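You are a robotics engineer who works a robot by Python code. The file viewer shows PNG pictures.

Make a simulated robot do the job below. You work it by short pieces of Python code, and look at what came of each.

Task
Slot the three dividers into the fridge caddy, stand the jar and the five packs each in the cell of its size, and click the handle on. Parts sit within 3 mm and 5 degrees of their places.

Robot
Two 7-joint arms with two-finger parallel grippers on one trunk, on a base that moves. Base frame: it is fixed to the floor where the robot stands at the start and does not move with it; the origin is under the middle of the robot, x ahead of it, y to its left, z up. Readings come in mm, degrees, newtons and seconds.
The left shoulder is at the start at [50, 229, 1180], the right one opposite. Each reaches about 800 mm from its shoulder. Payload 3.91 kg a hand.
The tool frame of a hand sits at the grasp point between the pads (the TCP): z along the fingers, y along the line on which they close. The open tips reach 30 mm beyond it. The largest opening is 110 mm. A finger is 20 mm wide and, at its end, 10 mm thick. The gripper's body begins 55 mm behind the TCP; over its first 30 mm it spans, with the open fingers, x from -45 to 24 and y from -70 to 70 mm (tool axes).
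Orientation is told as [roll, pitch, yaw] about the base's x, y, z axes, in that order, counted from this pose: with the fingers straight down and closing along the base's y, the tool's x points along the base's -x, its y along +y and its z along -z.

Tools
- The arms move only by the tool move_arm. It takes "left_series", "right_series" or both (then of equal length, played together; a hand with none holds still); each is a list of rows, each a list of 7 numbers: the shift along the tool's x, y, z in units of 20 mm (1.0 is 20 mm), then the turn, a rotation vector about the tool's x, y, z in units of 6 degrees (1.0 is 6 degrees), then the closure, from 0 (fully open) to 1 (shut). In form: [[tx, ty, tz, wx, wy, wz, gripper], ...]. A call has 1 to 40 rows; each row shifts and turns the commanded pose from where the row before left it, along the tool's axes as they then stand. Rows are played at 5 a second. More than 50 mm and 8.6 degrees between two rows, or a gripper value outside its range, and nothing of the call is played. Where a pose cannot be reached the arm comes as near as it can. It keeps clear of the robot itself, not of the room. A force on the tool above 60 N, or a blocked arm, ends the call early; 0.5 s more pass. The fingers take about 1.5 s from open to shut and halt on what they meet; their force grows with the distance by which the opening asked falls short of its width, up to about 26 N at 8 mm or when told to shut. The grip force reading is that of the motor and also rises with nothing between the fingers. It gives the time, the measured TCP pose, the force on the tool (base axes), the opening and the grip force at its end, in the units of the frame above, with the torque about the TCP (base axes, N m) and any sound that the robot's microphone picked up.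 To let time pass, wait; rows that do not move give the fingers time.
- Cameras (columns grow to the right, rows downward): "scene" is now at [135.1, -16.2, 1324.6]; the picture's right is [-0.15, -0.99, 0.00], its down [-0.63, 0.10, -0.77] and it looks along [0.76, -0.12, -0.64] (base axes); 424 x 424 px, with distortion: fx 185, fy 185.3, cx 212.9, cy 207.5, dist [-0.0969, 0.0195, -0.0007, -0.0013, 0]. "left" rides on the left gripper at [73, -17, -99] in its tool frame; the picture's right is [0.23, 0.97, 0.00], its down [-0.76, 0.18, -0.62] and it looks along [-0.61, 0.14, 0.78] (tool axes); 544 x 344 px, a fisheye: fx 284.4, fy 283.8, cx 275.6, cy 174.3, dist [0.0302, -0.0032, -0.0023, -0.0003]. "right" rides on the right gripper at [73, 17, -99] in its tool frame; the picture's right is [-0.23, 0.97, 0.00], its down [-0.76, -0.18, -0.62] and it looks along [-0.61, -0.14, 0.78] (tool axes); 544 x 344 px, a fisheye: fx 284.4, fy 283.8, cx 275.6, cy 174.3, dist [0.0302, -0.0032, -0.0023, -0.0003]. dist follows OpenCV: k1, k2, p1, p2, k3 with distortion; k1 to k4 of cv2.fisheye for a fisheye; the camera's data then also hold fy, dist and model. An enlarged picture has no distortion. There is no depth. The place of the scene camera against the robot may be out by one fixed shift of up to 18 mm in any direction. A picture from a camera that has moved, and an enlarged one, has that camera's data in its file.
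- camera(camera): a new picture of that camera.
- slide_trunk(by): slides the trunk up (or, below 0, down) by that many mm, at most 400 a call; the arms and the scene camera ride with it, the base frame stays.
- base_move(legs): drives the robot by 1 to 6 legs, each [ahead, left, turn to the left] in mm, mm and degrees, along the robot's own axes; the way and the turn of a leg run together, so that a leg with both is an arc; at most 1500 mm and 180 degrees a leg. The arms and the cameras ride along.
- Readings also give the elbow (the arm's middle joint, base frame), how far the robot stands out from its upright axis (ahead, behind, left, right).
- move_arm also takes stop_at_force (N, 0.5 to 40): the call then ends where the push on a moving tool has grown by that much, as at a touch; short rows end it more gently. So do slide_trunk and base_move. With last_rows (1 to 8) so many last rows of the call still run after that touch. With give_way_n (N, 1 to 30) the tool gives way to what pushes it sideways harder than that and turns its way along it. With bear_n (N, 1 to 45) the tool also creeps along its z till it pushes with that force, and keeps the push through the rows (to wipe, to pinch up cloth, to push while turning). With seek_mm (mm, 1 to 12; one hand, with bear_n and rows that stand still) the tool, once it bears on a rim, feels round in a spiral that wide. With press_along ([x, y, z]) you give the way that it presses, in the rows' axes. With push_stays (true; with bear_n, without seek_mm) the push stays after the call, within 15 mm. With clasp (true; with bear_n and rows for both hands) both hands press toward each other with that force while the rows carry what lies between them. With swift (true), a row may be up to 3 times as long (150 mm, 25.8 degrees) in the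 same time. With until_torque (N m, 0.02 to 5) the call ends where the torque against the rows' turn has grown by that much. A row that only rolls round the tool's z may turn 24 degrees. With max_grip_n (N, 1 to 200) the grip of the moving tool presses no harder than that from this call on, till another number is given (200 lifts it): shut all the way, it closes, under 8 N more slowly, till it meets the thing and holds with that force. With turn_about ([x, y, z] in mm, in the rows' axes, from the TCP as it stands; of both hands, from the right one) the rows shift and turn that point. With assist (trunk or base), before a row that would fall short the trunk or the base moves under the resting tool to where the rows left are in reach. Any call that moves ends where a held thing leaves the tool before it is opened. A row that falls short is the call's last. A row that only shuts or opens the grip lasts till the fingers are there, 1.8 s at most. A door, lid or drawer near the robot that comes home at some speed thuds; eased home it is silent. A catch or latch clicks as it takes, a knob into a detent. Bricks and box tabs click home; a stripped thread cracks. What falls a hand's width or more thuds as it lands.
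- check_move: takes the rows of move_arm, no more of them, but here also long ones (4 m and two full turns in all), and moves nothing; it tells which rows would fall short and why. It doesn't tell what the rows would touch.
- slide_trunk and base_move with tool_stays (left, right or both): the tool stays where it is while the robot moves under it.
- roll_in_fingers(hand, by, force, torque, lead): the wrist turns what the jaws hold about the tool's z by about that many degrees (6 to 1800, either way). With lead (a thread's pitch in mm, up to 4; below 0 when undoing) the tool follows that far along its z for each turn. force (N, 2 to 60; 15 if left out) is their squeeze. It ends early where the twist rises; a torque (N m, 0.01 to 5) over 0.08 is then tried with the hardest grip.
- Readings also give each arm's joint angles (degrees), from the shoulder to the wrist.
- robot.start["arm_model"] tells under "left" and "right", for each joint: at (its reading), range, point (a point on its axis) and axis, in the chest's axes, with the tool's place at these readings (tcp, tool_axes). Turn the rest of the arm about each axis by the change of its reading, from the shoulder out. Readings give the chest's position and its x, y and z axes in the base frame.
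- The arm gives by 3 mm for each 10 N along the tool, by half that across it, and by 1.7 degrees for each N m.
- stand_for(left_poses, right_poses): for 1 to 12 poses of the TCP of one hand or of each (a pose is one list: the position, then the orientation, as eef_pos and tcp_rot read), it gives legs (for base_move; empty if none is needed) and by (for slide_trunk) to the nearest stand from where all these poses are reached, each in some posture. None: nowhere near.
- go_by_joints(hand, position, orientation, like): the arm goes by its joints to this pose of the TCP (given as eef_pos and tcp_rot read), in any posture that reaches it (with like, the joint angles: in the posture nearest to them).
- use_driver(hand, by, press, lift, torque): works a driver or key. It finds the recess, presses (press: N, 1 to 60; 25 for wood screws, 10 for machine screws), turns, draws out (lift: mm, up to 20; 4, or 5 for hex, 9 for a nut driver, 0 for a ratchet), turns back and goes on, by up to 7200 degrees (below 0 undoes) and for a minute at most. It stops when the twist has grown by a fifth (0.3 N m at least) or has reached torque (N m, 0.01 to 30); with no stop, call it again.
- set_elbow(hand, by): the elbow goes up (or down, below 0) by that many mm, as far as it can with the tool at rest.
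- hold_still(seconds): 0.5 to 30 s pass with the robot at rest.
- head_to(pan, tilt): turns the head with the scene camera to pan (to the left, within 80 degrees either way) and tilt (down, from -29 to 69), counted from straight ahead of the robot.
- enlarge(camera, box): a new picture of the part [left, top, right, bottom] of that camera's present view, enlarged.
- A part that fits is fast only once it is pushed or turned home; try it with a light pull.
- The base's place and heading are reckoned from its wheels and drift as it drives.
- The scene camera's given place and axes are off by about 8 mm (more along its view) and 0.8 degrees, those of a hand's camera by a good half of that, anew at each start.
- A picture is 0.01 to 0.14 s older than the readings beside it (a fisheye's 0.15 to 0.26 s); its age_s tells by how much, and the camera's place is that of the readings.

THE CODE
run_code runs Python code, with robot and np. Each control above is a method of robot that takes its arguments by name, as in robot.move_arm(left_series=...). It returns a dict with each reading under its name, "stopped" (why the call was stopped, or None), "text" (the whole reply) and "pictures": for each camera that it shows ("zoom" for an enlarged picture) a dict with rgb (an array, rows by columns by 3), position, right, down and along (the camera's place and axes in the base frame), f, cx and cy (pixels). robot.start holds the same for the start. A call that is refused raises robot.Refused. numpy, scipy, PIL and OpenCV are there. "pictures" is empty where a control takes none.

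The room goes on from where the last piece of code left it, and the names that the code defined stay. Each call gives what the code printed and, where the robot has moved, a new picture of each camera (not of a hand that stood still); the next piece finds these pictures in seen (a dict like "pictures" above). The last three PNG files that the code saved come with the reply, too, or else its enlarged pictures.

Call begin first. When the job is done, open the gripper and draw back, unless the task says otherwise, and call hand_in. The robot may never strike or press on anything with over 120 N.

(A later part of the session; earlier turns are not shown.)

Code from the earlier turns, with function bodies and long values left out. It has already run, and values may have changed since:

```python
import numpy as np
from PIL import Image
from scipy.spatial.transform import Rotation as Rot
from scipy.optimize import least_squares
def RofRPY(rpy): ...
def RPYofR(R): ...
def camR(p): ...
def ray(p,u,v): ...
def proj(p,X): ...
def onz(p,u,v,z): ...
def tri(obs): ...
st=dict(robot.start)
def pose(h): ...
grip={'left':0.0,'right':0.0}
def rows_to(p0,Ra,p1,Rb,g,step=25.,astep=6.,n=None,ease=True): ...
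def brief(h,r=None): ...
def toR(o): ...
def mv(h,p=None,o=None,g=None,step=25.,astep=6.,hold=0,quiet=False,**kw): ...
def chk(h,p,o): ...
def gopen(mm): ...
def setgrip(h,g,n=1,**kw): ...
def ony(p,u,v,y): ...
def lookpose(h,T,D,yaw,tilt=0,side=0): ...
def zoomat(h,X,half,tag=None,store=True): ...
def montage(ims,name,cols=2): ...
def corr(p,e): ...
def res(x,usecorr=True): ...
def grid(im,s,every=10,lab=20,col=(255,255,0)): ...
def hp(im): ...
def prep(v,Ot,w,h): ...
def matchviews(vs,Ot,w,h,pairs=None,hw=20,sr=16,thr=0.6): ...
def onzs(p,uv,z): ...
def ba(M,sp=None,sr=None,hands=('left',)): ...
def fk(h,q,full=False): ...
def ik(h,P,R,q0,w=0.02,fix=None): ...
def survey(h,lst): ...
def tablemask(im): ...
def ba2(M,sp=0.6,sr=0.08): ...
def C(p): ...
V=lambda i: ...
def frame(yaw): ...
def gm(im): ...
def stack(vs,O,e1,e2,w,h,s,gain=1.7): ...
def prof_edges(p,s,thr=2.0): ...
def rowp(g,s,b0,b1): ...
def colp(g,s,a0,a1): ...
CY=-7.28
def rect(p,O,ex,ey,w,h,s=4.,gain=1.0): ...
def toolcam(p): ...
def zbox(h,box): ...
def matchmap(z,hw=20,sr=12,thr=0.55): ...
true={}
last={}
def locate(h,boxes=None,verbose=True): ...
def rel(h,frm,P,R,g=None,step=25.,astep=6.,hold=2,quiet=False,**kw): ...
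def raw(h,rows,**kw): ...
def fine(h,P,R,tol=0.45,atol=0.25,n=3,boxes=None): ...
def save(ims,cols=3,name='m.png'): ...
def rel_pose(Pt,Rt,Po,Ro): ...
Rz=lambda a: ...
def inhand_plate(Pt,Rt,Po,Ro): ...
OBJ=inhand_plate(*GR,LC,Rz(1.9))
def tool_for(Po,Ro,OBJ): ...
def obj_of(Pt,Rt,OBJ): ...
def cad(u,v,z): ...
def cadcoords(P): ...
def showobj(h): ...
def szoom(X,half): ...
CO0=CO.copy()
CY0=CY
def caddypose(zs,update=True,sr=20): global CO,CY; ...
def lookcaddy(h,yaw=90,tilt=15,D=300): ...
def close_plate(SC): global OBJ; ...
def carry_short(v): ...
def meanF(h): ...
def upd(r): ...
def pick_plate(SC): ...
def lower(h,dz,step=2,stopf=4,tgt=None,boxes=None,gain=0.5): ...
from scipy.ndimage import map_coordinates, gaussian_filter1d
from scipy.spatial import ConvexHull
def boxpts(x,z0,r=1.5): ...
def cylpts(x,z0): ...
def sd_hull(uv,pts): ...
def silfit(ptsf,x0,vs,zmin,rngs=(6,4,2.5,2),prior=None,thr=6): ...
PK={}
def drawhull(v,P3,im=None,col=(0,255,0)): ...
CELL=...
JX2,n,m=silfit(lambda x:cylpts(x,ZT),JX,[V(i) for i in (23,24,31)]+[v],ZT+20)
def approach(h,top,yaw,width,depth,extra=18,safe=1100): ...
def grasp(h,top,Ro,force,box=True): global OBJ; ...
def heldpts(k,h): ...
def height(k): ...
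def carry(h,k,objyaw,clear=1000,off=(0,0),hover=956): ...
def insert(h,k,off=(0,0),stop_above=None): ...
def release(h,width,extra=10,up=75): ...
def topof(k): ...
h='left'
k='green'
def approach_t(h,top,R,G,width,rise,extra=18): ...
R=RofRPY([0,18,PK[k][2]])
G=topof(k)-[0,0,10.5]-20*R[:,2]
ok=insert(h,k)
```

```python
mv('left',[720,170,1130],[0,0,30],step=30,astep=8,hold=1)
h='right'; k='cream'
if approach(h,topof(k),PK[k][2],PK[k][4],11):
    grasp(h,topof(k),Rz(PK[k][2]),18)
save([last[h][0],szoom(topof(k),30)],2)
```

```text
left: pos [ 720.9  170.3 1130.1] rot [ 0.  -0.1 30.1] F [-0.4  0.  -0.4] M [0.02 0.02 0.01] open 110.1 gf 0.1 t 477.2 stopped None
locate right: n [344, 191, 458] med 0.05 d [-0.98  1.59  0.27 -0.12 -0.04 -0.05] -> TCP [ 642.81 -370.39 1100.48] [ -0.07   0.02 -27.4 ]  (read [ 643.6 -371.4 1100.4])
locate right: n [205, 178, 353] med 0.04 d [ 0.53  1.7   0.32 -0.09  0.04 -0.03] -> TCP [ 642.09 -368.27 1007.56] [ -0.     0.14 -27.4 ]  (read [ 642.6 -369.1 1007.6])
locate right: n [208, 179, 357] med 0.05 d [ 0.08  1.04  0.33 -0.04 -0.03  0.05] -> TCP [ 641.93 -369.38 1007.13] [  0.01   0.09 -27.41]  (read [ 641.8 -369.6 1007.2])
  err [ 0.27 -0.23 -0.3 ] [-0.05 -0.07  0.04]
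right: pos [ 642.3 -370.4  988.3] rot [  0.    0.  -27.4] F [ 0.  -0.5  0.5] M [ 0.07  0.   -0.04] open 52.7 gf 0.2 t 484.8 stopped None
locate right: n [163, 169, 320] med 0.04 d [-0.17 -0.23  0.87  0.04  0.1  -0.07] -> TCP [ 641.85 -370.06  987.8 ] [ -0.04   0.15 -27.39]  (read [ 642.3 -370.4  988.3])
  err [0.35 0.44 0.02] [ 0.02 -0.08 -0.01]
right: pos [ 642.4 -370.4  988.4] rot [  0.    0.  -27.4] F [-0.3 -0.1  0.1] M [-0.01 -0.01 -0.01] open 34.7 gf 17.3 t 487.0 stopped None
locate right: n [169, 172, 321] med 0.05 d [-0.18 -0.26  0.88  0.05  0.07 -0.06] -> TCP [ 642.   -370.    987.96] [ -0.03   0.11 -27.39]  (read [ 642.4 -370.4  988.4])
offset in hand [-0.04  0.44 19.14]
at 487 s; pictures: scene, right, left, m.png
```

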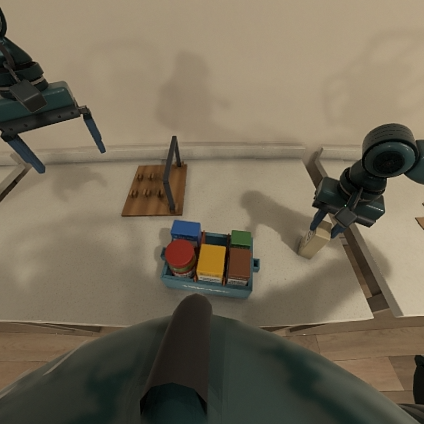

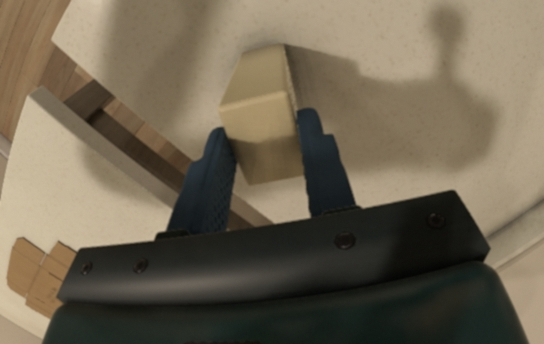

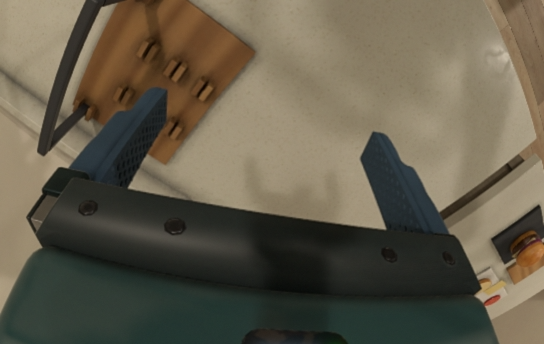

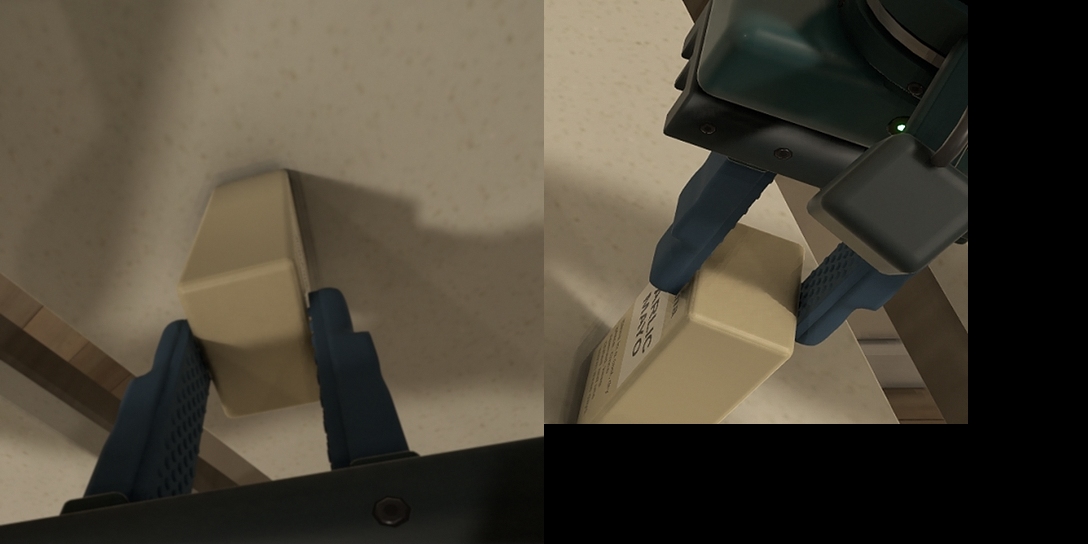

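```python
carry(h,k,90,clear=1005,hover=995)
```

```text
right: pos [ 642.8 -369.9 1001. ] rot [  0.    0.  -27.4] F [ 0.2  0.2 -0.9] M [ 0.    0.   -0.01] open 34.7 gf 17.1 t 488.3 stopped None
weight [-0.44  0.14 -1.89]
right: pos [ 623.9 -120.5 1133.3] rot [-0.2  0.1 83. ] F [-0.6 -1.1 -2.1] M [-0.01  0.01  0.01] open 34.7 gf 17.0 t 496.1 stopped None
locate right: n [150, 317, 90] med 0.06 d [-0.36  0.44  0.59  0.01 -0.05 -0.48] -> TCP [ 624.26 -121.26 1132.7 ] [-0.14  0.28 82.57]  (read [ 623.9 -120.5 1133.3])
obj in caddy [  32.84   -8.45 1113.56] [-0.14  0.17 89.86]
[105.1, 17.6, -78.4, 108.9, 109.1, -100.4, 11.3]
locate right: n [147, 325, 81] med 0.06 d [ 0.44 -0.44  0.9  -0.07 -0.06 -0.04] -> TCP [ 625.64 -120.31 1122.39] [-0.13  0.3  83.07]  (read [ 625.4 -119.7 1123.1])
locate right: n [147, 324, 82] med 0.06 d [ 0.27 -0.35  1.05 -0.06 -0.07 -0.03] -> TCP [ 625.49 -120.19 1122.77] [-0.14  0.28 83.08]  (read [ 625.4 -119.7 1123.3])
locate right: n [149, 318, 82] med 0.06 d [ 1.01 -0.   -1.04  0.06 -0.08 -0.02] -> TCP [ 624.55 -121.24 1123.18] [-0.14  0.27 83.06]  (read [ 624.8 -121.3 1122.9])
  err [0.35 0.2  0.13] [ 0.18  0.12 -0.35]
obj in caddy [  33.13   -8.4  1104.05] [-0.14  0.16 90.35]
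at 498 s; pictures: scene, right, m.png
```

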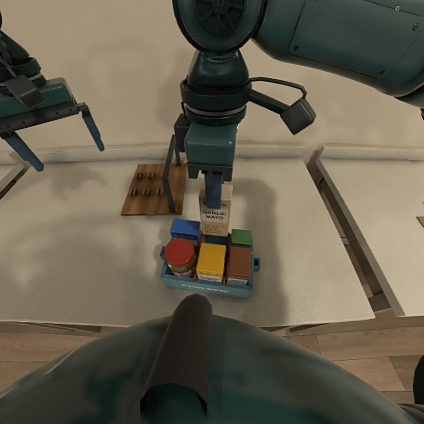

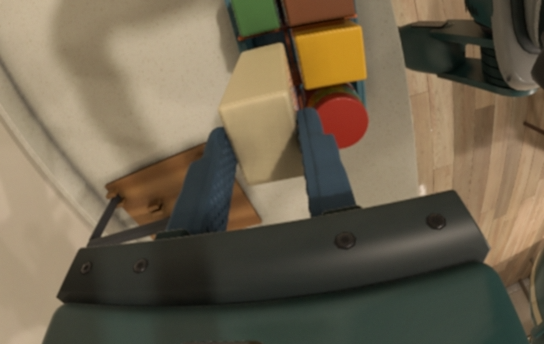

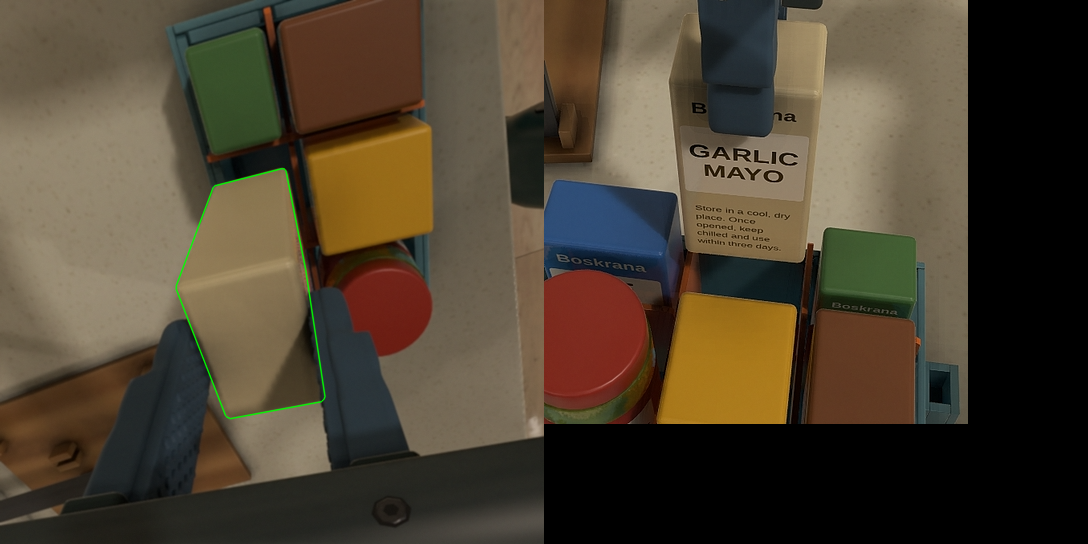

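```python
H=height(k); bot=lambda: obj_of(*true[h],OBJ)[0][2]-H
for zb,stp in ((952,5),(925,3),(888,5),(882.6,1.5)):
    r=lower(h,bot()-zb,stp,2.5,tgt=CELL[k])
    if r['stopped']: break
print('bottom',bot(),'tips',true[h][0][2]-29.7)
save([last[h][0],szoom(cad(15,-8,985),25)],2)
```

```text
right: pos [ 624.  -122.  1081.5] rot [-0.2  0.2 83. ] F [ 0.   0.1 -2.2] M [-0.01  0.04  0.02] open 34.7 gf 17.0 t 501.0 stopped None
obj in caddy [  32.47   -9.15 1061.82] [-0.15  0.17 90.36]
   meanF [ 0.03  0.05 -1.54]
right: pos [ 625.4 -119.1 1053.4] rot [-0.2  0.2 83. ] F [ 0.5 -0.3 -2.2] M [-0.01  0.05  0.03] open 34.7 gf 17.0 t 503.8 stopped None
obj in caddy [  33.01   -7.45 1034.06] [-0.13  0.18 90.37]
   meanF [ 0.    0.34 -1.98]
right: pos [ 624.5 -121.  1015.9] rot [-0.2  0.2 83. ] F [ 0.2  0.5 -1.4] M [ 0.02  0.   -0.01] open 34.7 gf 17.0 t 506.2 stopped None
obj in caddy [ 33.38  -7.45 996.23] [-0.12  0.18 90.36]
   meanF [ 0.23  0.41 -1.87]
right: pos [ 623.7 -121.6 1011. ] rot [-0.2  0.2 83. ] F [-0.6 -0.5 -1.6] M [-0.03 -0.02  0.  ] open 34.7 gf 17.5 t 507.6 stopped None
obj in caddy [ 33.18  -8.5  992.67] [-0.11  0.17 90.36]
   meanF [ 0.37 -0.12 -1.96]
bottom 883.4925724614811 tips 982.107278303668
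at 508 s; pictures: scene, right, m.png
```

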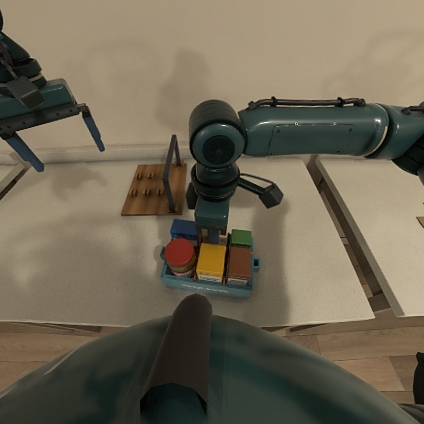

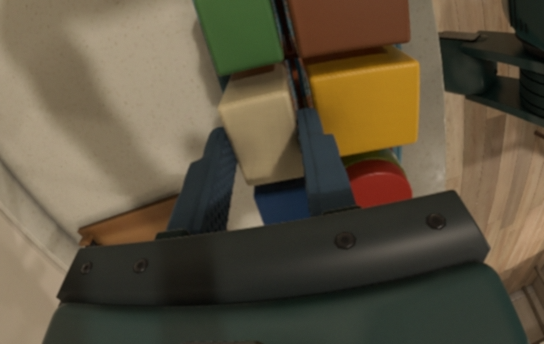

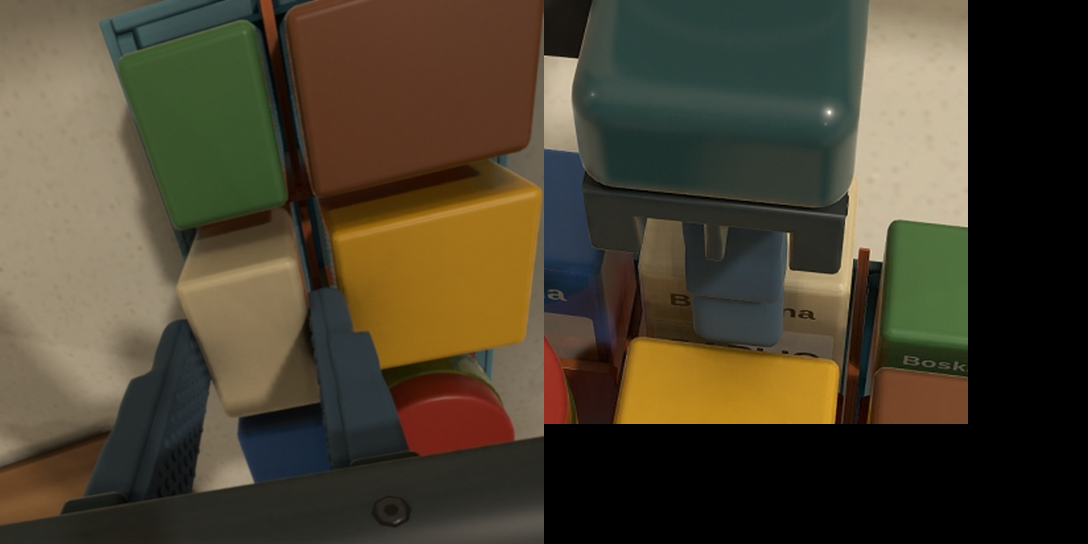

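```python
r=lower(h,2.2,1,2.5); print('bottom',bot(),'tips',true[h][0][2]-29.7)
r=setgrip(h,gopen(38.5),4); 
P,R=locate(h,verbose=False); rel(h,true[h],P+[0,0,20],R,step=4,hold=0,quiet=True,stop_at_force=4); rel(h,true[h],P+[0,0,100],R,step=20)
grip[h]=0.
ZS=[]
for yaw,tilt in ((90,20),(170,10),(0,10),(-80,0)):
    p,R=lookpose(h,cad(0,0,950),290,yaw+CY,tilt); mv(h,p,R,hold=3,quiet=True,step=30,astep=8); locate(h); ZS.append(last[h][0])
caddypose(ZS); save(ZS,2)
```

```text
right: pos [ 623.7 -121.6 1010.5] rot [-0.2  0.2 83. ] F [-0.6 -0.3 -1.9] M [-0.01  0.    0.03] open 34.7 gf 17.0 t 508.9 stopped stopped in row 4 (right hand): the force on the tool changed by as much as was asked; the commanded pose now lies on the row's line, as far along as the tool got
obj in caddy [ 33.33  -8.41 992.19] [-0.06  0.16 90.34]
   meanF [-0.6 -0.3 -1.9]
bottom 883.0097676161386 tips 981.6248232389975
right: pos [ 623.7 -121.5 1010.5] rot [-0.2  0.2 83. ] F [-0.1 -1.1 -0.3] M [0.   0.01 0.02] open 38.8 gf 0.2 t 509.8 stopped None
right: pos [ 626.1 -122.4 1111.2] rot [-0.2  0.2 83. ] F [ 0.1  0.3 -0.1] M [-0.02 -0.03 -0.02] open 38.8 gf 0.0 t 512.5 stopped None
locate right: n [206, 351, 21] med 0.05 d [ 1.33 -0.01 -0.8  -0.07  0.   -0.09] -> TCP [ 582.85  -98.86 1119.02] [ 0.11 20.14 82.58]  (read [ 582.4  -98.1 1119. ])
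locate right: n [169, 217, 356] med 0.05 d [ 0.71 -0.47  0.01  0.1   0.04  0.14] -> TCP [ 608.86 -125.63 1117.98] [ -0.01   9.86 163.14]  (read [ 608.6 -124.  1118.8])
locate right: n [124, 333, 494] med 0.06 d [ 1.37  1.08 -0.28 -0.06  0.09 -0.12] -> TCP [ 573.47  -95.81 1116.8 ] [-0.07  9.56 -7.63]  (read [ 572.6  -94.3 1116.5])
locate right: n [160, 124, 301] med 0.06 d [ 1.18  0.06 -0.81  0.18  0.08 -0.17] -> TCP [ 602.51  -60.37 1111.98] [ -0.43  -0.03 -87.57]  (read [ 602.1  -60.4 1111.5])
caddy shift (u,v,yaw) [0.12 0.06 0.03] n 7 res 0.11
  caddy now [ 592.93 -108.73  931.2 ] -7.26 moved from start [0.   0.03 0.  ]
at 525 s; pictures: scene, right, m.png
```

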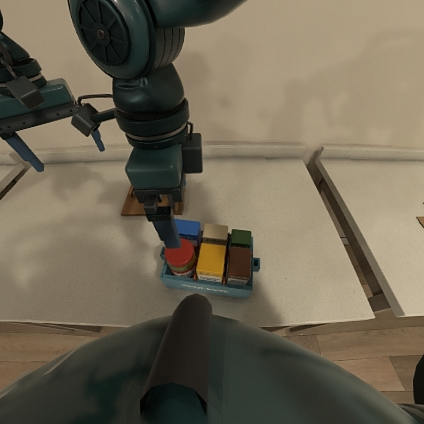

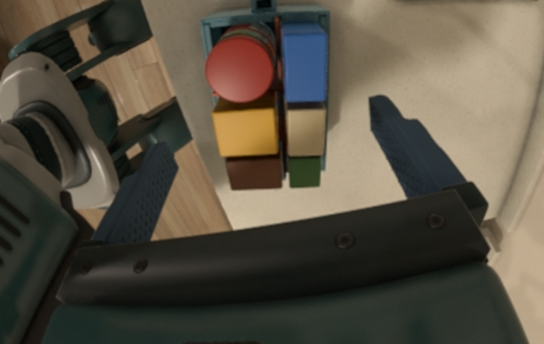

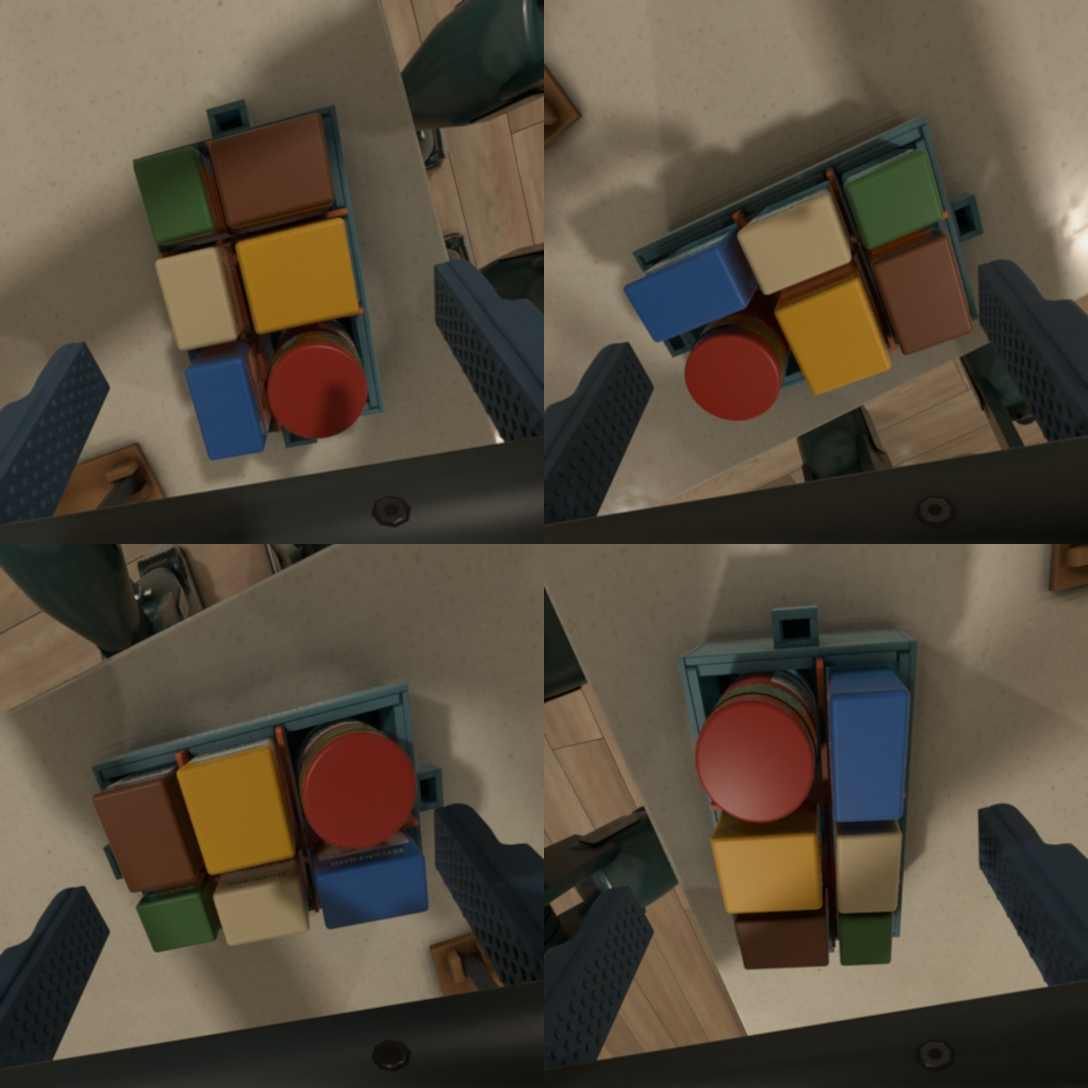

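```python
OY=dict(yellow=90,brown=90,blue=-90,cream=90,green=0)
def measure(ZS,draw=True):
    vs=[C(z) for z in ZS]; ims=[np.ascontiguousarray(v['rgb'].copy()) for v in vs]
    for k in CELL:
        c=cad(*CELL[k],0); top=875.8+height(k)
        if k=='jar':
            f=lambda x:cylpts([x[0],x[1],JX2[2],x[2],JX2[4]],x[2]-height('jar')); x0=[c[0],c[1],top]
            x,n,m=silfit(f,x0,vs,top-6,rngs=(4,2.5,2)); print(k,'off',cadcoords([x[0],x[1],0])[:2]-CELL[k],'bottom',round(x[2]-height(k),1),n,round(m,2))
        else:
            f=lambda x:boxpts([x[0],x[1],x[2],PK[k][3],PK[k][4],x[3]],x[3]-25); x0=[c[0],c[1],CY+OY[k],top]
            x,n,m=silfit(f,x0,vs,top-4,rngs=(4,2.5,2)); print(k,'off',cadcoords([x[0],x[1],0])[:2]-CELL[k],'yaw',round(x[2]-CY-OY[k],2),'bottom',round(x[3]-height(k),1),n,round(m,2))
        for v,im in zip(vs,ims): P3=f(x); drawhull(v,P3[P3[:,2]>P3[:,2].max()-3],im)
    return ims
save(measure(ZS),2)
# sockets
ex,ey=frame(CY)
for sgn,vs in ((1,[1,3,6,7,28]),(-1,[1,2,3,5,6,7,28,29])):
    ex0,ey0=frame(CY0); Oc=CO0+sgn*101.5*ey0; Oc[2]=925.6
    im=stack([V(i) for i in vs],Oc,-ey0,-ex0,30,34,12.,1.8); g=im.astype(float).mean(2)
    print(sgn,'along -v',prof_edges(rowp(g,12,-4,4),12,1.5),'| along -u',prof_edges(colp(g,12,-2.5,2.5),12,1.5))
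    Image.fromarray(grid(im,12,5,5)).save(f's{sgn}.png')
```

```text
jar off [0.5  0.32] bottom 876.1 160 0.27
yellow off [-1.7  -0.25] yaw -0.02 bottom 876.6 190 0.25
brown off [ 0.6  -0.42] yaw -0.45 bottom 876.5 160 0.88
blue off [-1.   -0.29] yaw -0.47 bottom 876.3 134 0.22
cream off [-0.36 -0.82] yaw -0.66 bottom 876.4 127 0.22
green off [-0.86 -0.95] yaw 0.0 bottom 875.7 114 0.27
1 along -v -10.67- -10.28- -6.40- 2.82+ 3.59+ 5.01+ 6.84- 7.80+ 12.08- | along -u -12.22- -7.92- -7.56- -6.69- 7.90+ 11.34+ 15.90+
-1 along -v -13.41+ -12.77+ -10.29- -9.01+ -8.59- -8.11- -7.67+ -6.87+ -5.57- -2.83- 6.67+ 10.85+ | along -u -16.81- -12.29- -11.83+ -7.76- 7.77+ 11.84- 15.89+
at 525 s; pictures: m.png, s1.png, s-1.png
```

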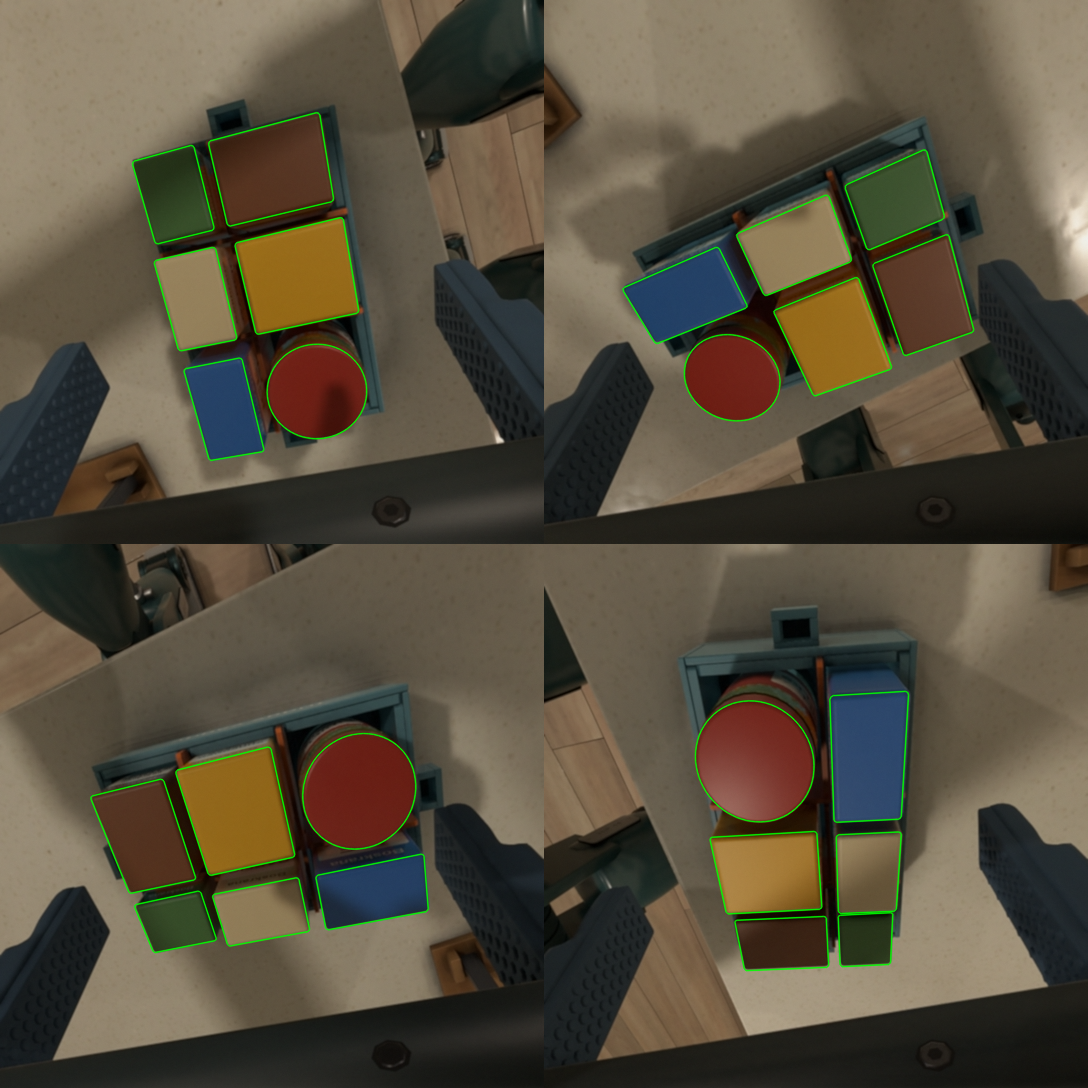

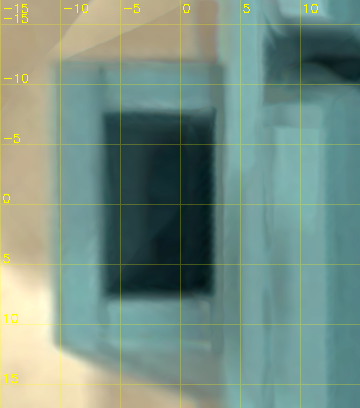

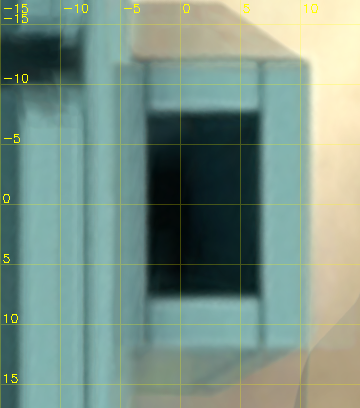

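```python
mv('right',[700,-400,1130],[0,0,0],step=30,astep=8,hold=0,quiet=True)
h='left'; grip[h]=0.; HC=np.array([876,12.5,997.]); HV=[]
for T,yaw,tilt,D in [([876,12,950],0,20,350),([876,12,940],-35,0,350),([876,12,940],90,0,370),([876,12,940],90,-15,370)]:
    p,R=lookpose(h,T,D,yaw,tilt); r=chk(h,p,R)
    if 'every row' not in r['text']: continue
    mv(h,p,R,hold=3,quiet=True,step=30,astep=8); locate(h); z=zbox(h,[110,0,440,260]); z['ref']=last[h][0]['ref']; HV.append(z)
save(HV,2)
```

```text
left hand would fall short: row 7 (row 7: joint 6 at its end (1 is at the shoulder); short by 32.0 mm and 5.0 degrees; no clear posture reaches the last pose from here; it does with the base 100.0 mm ahead and 0.0 to the left; it does with the tool turned by [0.0, -30.0, 0.0] degrees about the base axes; with assist the robot looks for a place from which the rows are in reach)
every row is in reach
locate left: n [225, 175, 303] med 0.04 d [-0.62 -0.7  -0.83 -0.11 -0.02  0.01] -> TCP [ 805.97   41.21 1154.67] [ -0.11  -0.19 -35.02]  (read [ 806.5   41.3 1155. ])
every row is in reach
locate left: n [261, 92, 0] med 0.04 d [-0.91  0.97  0.19 -0.03  0.03  0.01] -> TCP [ 890.18  -70.62 1173.35] [-0.02 -0.22 88.12]  (read [ 889.2  -69.7 1174.2])
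left hand would fall short: row 1, 2 (row 1: the arm is stretched; short by 31.0 mm and 7.0 degrees; no clear posture reaches the last pose from here; it does with the base 100.0 mm ahead and 0.0 to the left; it does with the tool turned by [0.0, -29.0, -8.0] degrees about the base axes; with assist the robot looks for a place from which the rows are in reach)
at 534 s; pictures: scene, right, left, m.png
```

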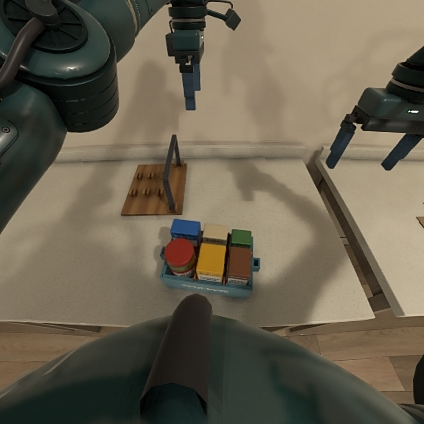

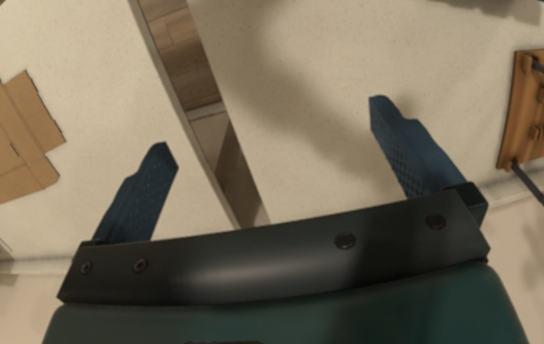

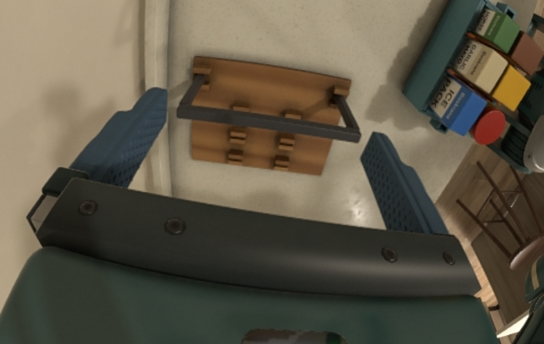

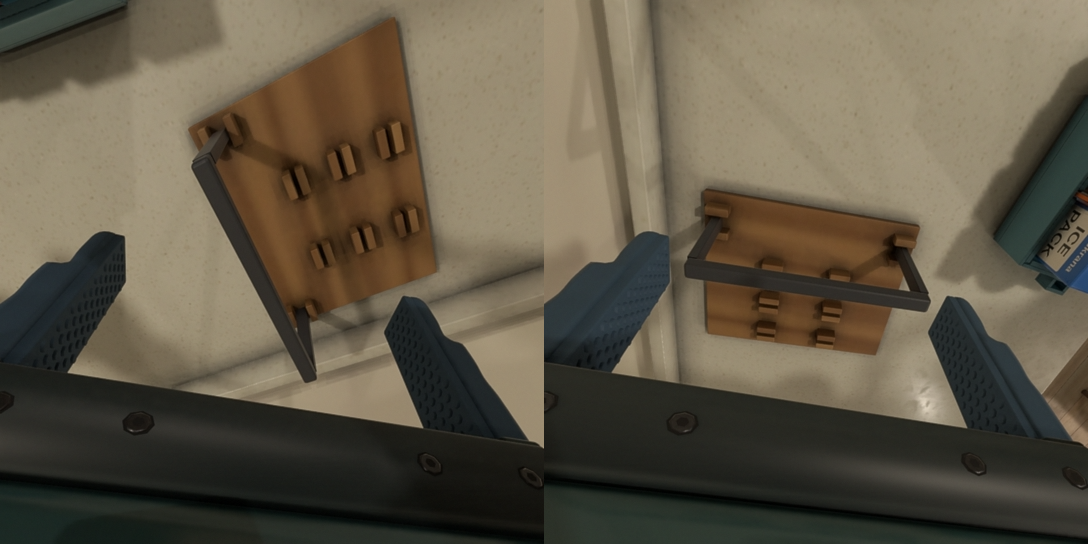

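```python
for X_,half in ((HC+[-103,-3,-50],55),(HC+[103,3,-50],55)):
    z=zoomat(h,X_,half,store=False); z['ref']=last[h][0]['ref']; HV.append(z)
def cuboid(c,size,r):
    pts=[]
    for sa in(1,-1):
        for sb in(1,-1):
            for sc in(1,-1):
                sg=np.array([sa,sb,sc]); cc=sg*(np.array(size)/2-r)
                for d in ((1,0,0),(0,1,0),(0,0,1),(.707,.707,0),(.707,0,.707),(0,.707,.707)): pts.append(cc+r*sg*np.array(d))
    return np.array(pts)+c
HD=dict(half=103.3,lt=8.,lw=14.,bt=12.,H=127.5,bl=214.6)
def handle_local(half,lt,lw,bt,bl,H=127.5):
    return [cuboid([0,0,-bt/2],[bl,lw,bt],1.5)]+[cuboid([s*half,0,-(H+bt)/2],[lt,lw,H-bt],0.6) for s in (1,-1)]
def multifit(partsf,x0,vs,okf,rngs=(5,3,2,2),prior=None,thr=4):
    x=np.array(x0,float)
    for rg in rngs:
        data=[]; parts=partsf(x)
        for v in vs:
            if min(((P3-v['position'])@v['along']).min() for P3 in parts)<20: continue
            uvs=[proj(v,P3) for P3 in parts]; img=v['rgb'].astype(np.float32); H,W=img.shape[:2]
            for m,(P3,uv) in enumerate(zip(parts,uvs)):
                hv=ConvexHull(uv).vertices; pts=[]; dep=(P3-v['position'])@v['along']
                for i,j in zip(hv,np.roll(hv,-1)):
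                    L=np.linalg.norm(uv[j]-uv[i])
                    if L<4: continue
                    t=(uv[j]-uv[i])/L; n=np.array([t[1],-t[0]])
                    for s in (np.arange(3,L-2,5) if L>8 else [L/2]):
                        a=s/L; a=a/dep[j]/(a/dep[j]+(1-a)/dep[i]); X3=P3[i]+(P3[j]-P3[i])*a; p=uv[i]+t*s
                        if not(8<p[0]<W-8 and 8<p[1]<H-8) or not okf(X3): continue
                        if any(sd_hull(u2,p[None])[0]<3 for m2,u2 in enumerate(uvs) if m2!=m): continue
                        o=np.arange(-rg-1,rg+1.01,0.25); Q=p[None,None]+o[:,None,None]*n+np.array([-1.5,0,1.5])[None,:,None]*t
                        pr=np.stack([map_coordinates(img[...,c],[Q[...,1],Q[...,0]],order=1).mean(1) for c in range(3)],1)
                        d=np.linalg.norm(np.gradient(gaussian_filter1d(pr,2,axis=0),axis=0),axis=1)*4; k=np.argmax(d[4:-4])+4
                        if d[k]>thr and 4<k<len(d)-5: pts.append(p+n*(o[k]+0.25*0.5*(d[k-1]-d[k+1])/(d[k-1]-2*d[k]+d[k+1])))
                if len(pts)>3: data.append((v,m,np.array(pts)))
        def f(x):
            parts=partsf(x); r=np.concatenate([sd_hull(proj(v,parts[m]),p) for v,m,p in data])
            return r if prior is None else np.r_[r,(x-np.array(x0))/np.array(prior)]
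        s=least_squares(f,x,loss='cauchy',f_scale=0.5); x=s.x
    return x,len(s.fun),float(np.median(abs(s.fun))),np.sqrt(np.diag(np.linalg.pinv(s.jac.T@s.jac)))*0.5
def hparts(x):
    R=Rot.from_euler('xyz',[x[4],0,x[3]],degrees=True).as_matrix(); return [x[:3]+L@R.T for L in handle_local(*x[5:10])]
hv=[C(z) for z in HV]+[V(i) for i in (8,9,10,11,12,31)]
HX,n,m,sd=multifit(hparts,[875.8,11.3,997,1.9,0,103.3,8,14,12,214.6],hv,lambda X:X[2]>895); print(HX,n,m,'\n',sd)
def drawparts(v,parts):
    im=np.ascontiguousarray(v['rgb'].copy())
    for P3 in parts: drawhull(v,P3,im)
    return im
save([drawparts(v,hparts(HX)) for v in (hv[0],hv[2],hv[3],hv[5],hv[7],hv[8])],3)
```

```text
[875.89  10.5  997.45   1.69  -0.13 103.31   8.49  13.64  11.93 214.21] 1305 0.16386615046232578 
 [0.02 0.02 0.05 0.01 0.04 0.03 0.05 0.05 0.09 0.1 ]
at 534 s; pictures: m.png
```

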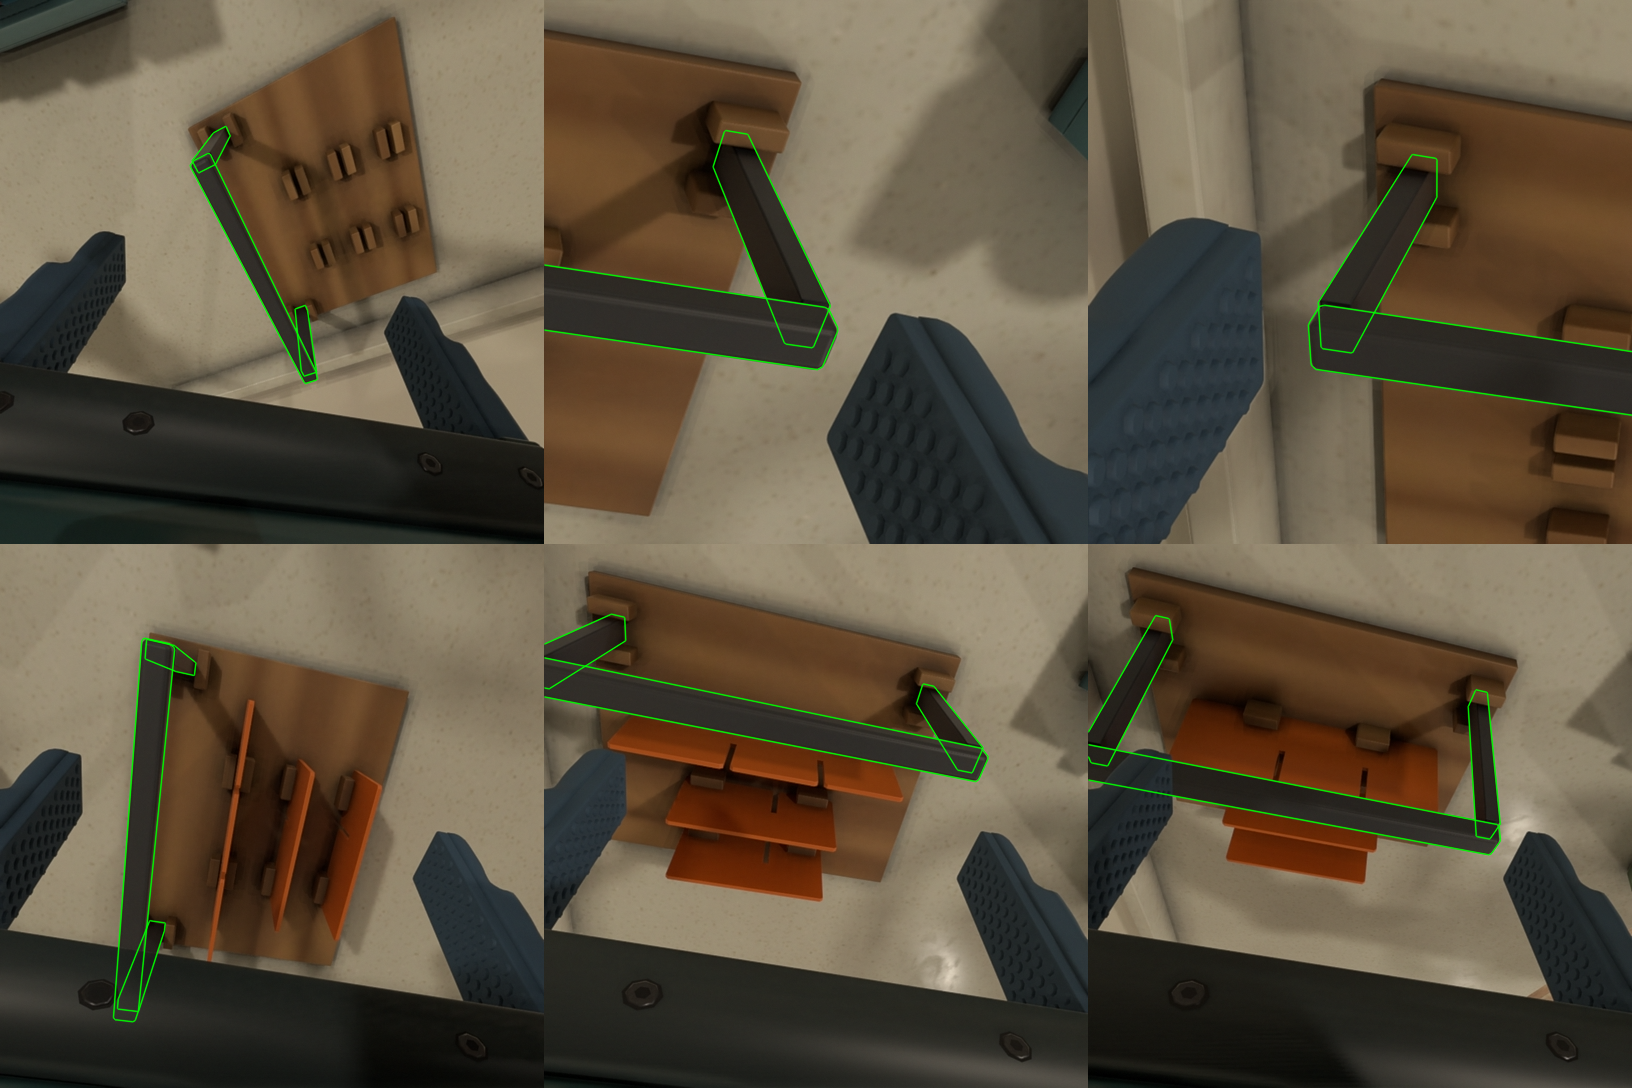

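```python
HC=HX[:3].copy(); HR=Rz(HX[3]); RH=RofRPY([0,0,HX[3]]); G=HC+[0,0,9]
grip[h]=gopen(36)
mv(h,[850,0,1120],[0,0,45],step=25,astep=8,quiet=True)
mv(h,G+[0,0,70],RH,step=25,astep=8,hold=3,quiet=True); locate(h)
rel(h,true[h],G+[0,0,30],RH,step=10,stop_at_force=3,quiet=True); fine(h,G+[0,0,30],RH,tol=0.8,atol=0.35,n=2)
r=rel(h,true[h],G,true[h][1],step=5,stop_at_force=3)
fine(h,G,true[h][1],tol=0.7,atol=1,n=2)
v=C(last[h][0]); save([drawparts(v,hparts(HX)[:1]),szoom(HC,30)],2)
```

```text
locate left: n [114, 217, 179] med 0.05 d [-0.79 -0.97  0.41 -0.07 -0.03 -0.2 ] -> TCP [ 876.75   11.96 1079.31] [-0.05  0.21  1.88]  (read [ 878.    12.4 1079.4])
locate left: n [112, 198, 209] med 0.04 d [-0.7  -0.79  0.34 -0.04 -0.02  0.05] -> TCP [ 875.47   10.3  1036.66] [-0.05 -0.26  1.51]  (read [ 875.6   10.7 1034.9])
  err [ 0.42  0.2  -0.2 ] [0.04 0.26 0.18]
left: pos [ 876.4   13.1 1008.5] rot [ 0.  -0.2  1.5] F [ 1.  -0.5 -0.5] M [0.02 0.01 0.  ] open 36.0 gf 0.1 t 542.6 stopped None
locate left: n [95, 185, 221] med 0.04 d [-0.83 -2.04  0.69 -0.05 -0.05  0.06] -> TCP [ 876.85   11.73 1007.51] [-0.03 -0.26  1.46]  (read [ 876.4   13.1 1008.5])
locate left: n [94, 187, 227] med 0.04 d [-1.33 -0.61  0.9  -0.06 -0.09  0.02] -> TCP [ 874.9    10.8  1005.36] [-0.02 -0.29  1.48]  (read [ 875.4   12.5 1005.7])
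locate left: n [95, 186, 228] med 0.04 d [ 0.62 -0.83  0.41 -0.01 -0.1   0.05] -> TCP [ 876.11    9.85 1005.53] [-0.06 -0.27  1.51]  (read [ 876.     9.7 1005.1])
  err [-0.23  0.65  0.92] [0.01 0.01 0.  ]
at 544 s; pictures: scene, left, m.png
```

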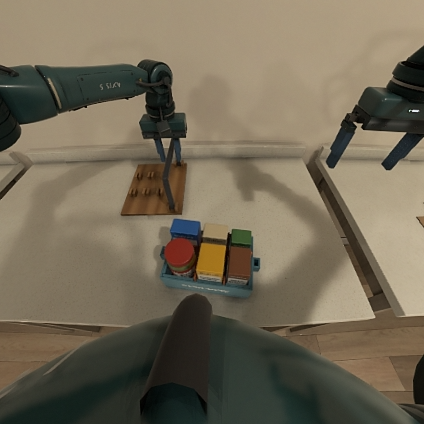

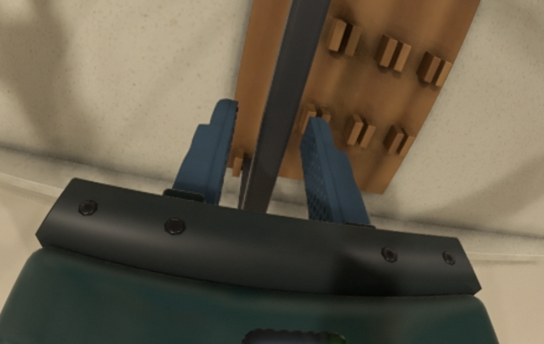

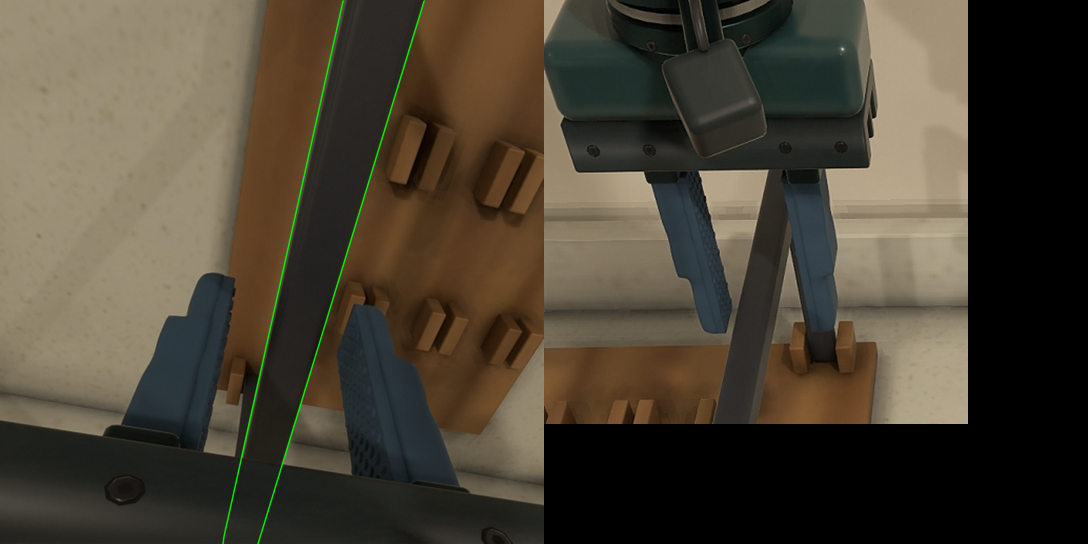

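```python
setgrip(h,gopen(20),1,max_grip_n=200); setgrip(h,1.0,5,max_grip_n=200)
P,R=locate(h); print(rel_pose(P,R,HC,HR)[0]); OBJ=inhand_plate(P,R,HC,HR)
HH=127.8; ZS_=925.6
rel(h,true[h],P+[0,0,30],R,step=5,hold=3,stop_at_force=8); print(meanF(h))
rel(h,true[h],P+[-10,0,90],R,step=15,hold=0,quiet=True)
rel(h,true[h],[820,0,1150],R,step=15,hold=0,quiet=True)
Pt,Rt=tool_for(cad(0,0,1142),Rz(CY+90),OBJ)
rel(h,true[h],Pt,Rt,step=15,astep=4,hold=3); locate(h); showobj(h)
Pt,Rt=tool_for(cad(0,0,ZS_+12+HH),Rz(CY+90),OBJ)
rel(h,true[h],Pt,Rt,step=8,stop_at_force=3,hold=3); locate(h); showobj(h)
save([last[h][0],szoom(cad(0,0,980),70),szoom(cad(0,103,935),20),szoom(cad(0,-103,935),20)],2)
```

```text
left: pos [ 876.     9.7 1005.2] rot [-0.1 -0.2  1.5] F [-0.8  0.3 -0.4] M [ 0.   -0.02 -0.02] open 19.7 gf 0.0 t 544.6 stopped None
left: pos [ 876.     9.7 1005.2] rot [-0.1 -0.2  1.5] F [-0.5  0.3 -0.4] M [0.02 0.01 0.02] open 13.0 gf 26.1 t 546.0 stopped None
locate left: n [99, 186, 228] med 0.04 d [ 0.13 -0.43  0.28 -0.02 -0.06  0.  ] -> TCP [ 875.61   10.29 1005.48] [-0.08 -0.26  1.48]  (read [ 876.     9.7 1005.2])
[-0.24  0.21  8.03]
left: pos [ 875.3   10.4 1035.1] rot [-0.1 -0.2  1.5] F [-0.8 -0.1 -1.4] M [-0.01  0.04 -0.02] open 13.0 gf 25.9 t 548.0 stopped None
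[ 0.24  0.3  -0.39]
left: pos [ 593.1 -110.9 1149.5] rot [ 0.1 -0.4 82.8] F [ 0.1 -0.7 -0.1] M [0.01 0.01 0.03] open 13.0 gf 26.5 t 555.8 stopped None
locate left: n [133, 59, 366] med 0.04 d [-0.66  1.18 -1.48 -0.02  0.01  0.09] -> TCP [ 592.9  -111.74 1149.6 ] [ 0.09 -0.43 82.79]  (read [ 593.1 -110.9 1149.5])
obj in caddy [   0.34   -2.69 1141.57] [ 0.09 -0.17 90.05]
left: pos [ 593.4 -107.8 1073.8] rot [ 0.1 -0.4 82.8] F [-0.2  0.4  0. ] M [0.03 0.01 0.03] open 13.0 gf 25.7 t 559.6 stopped None
locate left: n [110, 36, 353] med 0.04 d [-0.98  0.09 -1.02 -0.07 -0.01  0.03] -> TCP [ 593.53 -108.84 1074.45] [ 0.07 -0.43 82.72]  (read [ 593.4 -107.8 1073.8])
obj in caddy [   0.6     0.27 1066.42] [ 0.07 -0.17 89.97]
at 560 s; pictures: scene, left, m.png
```

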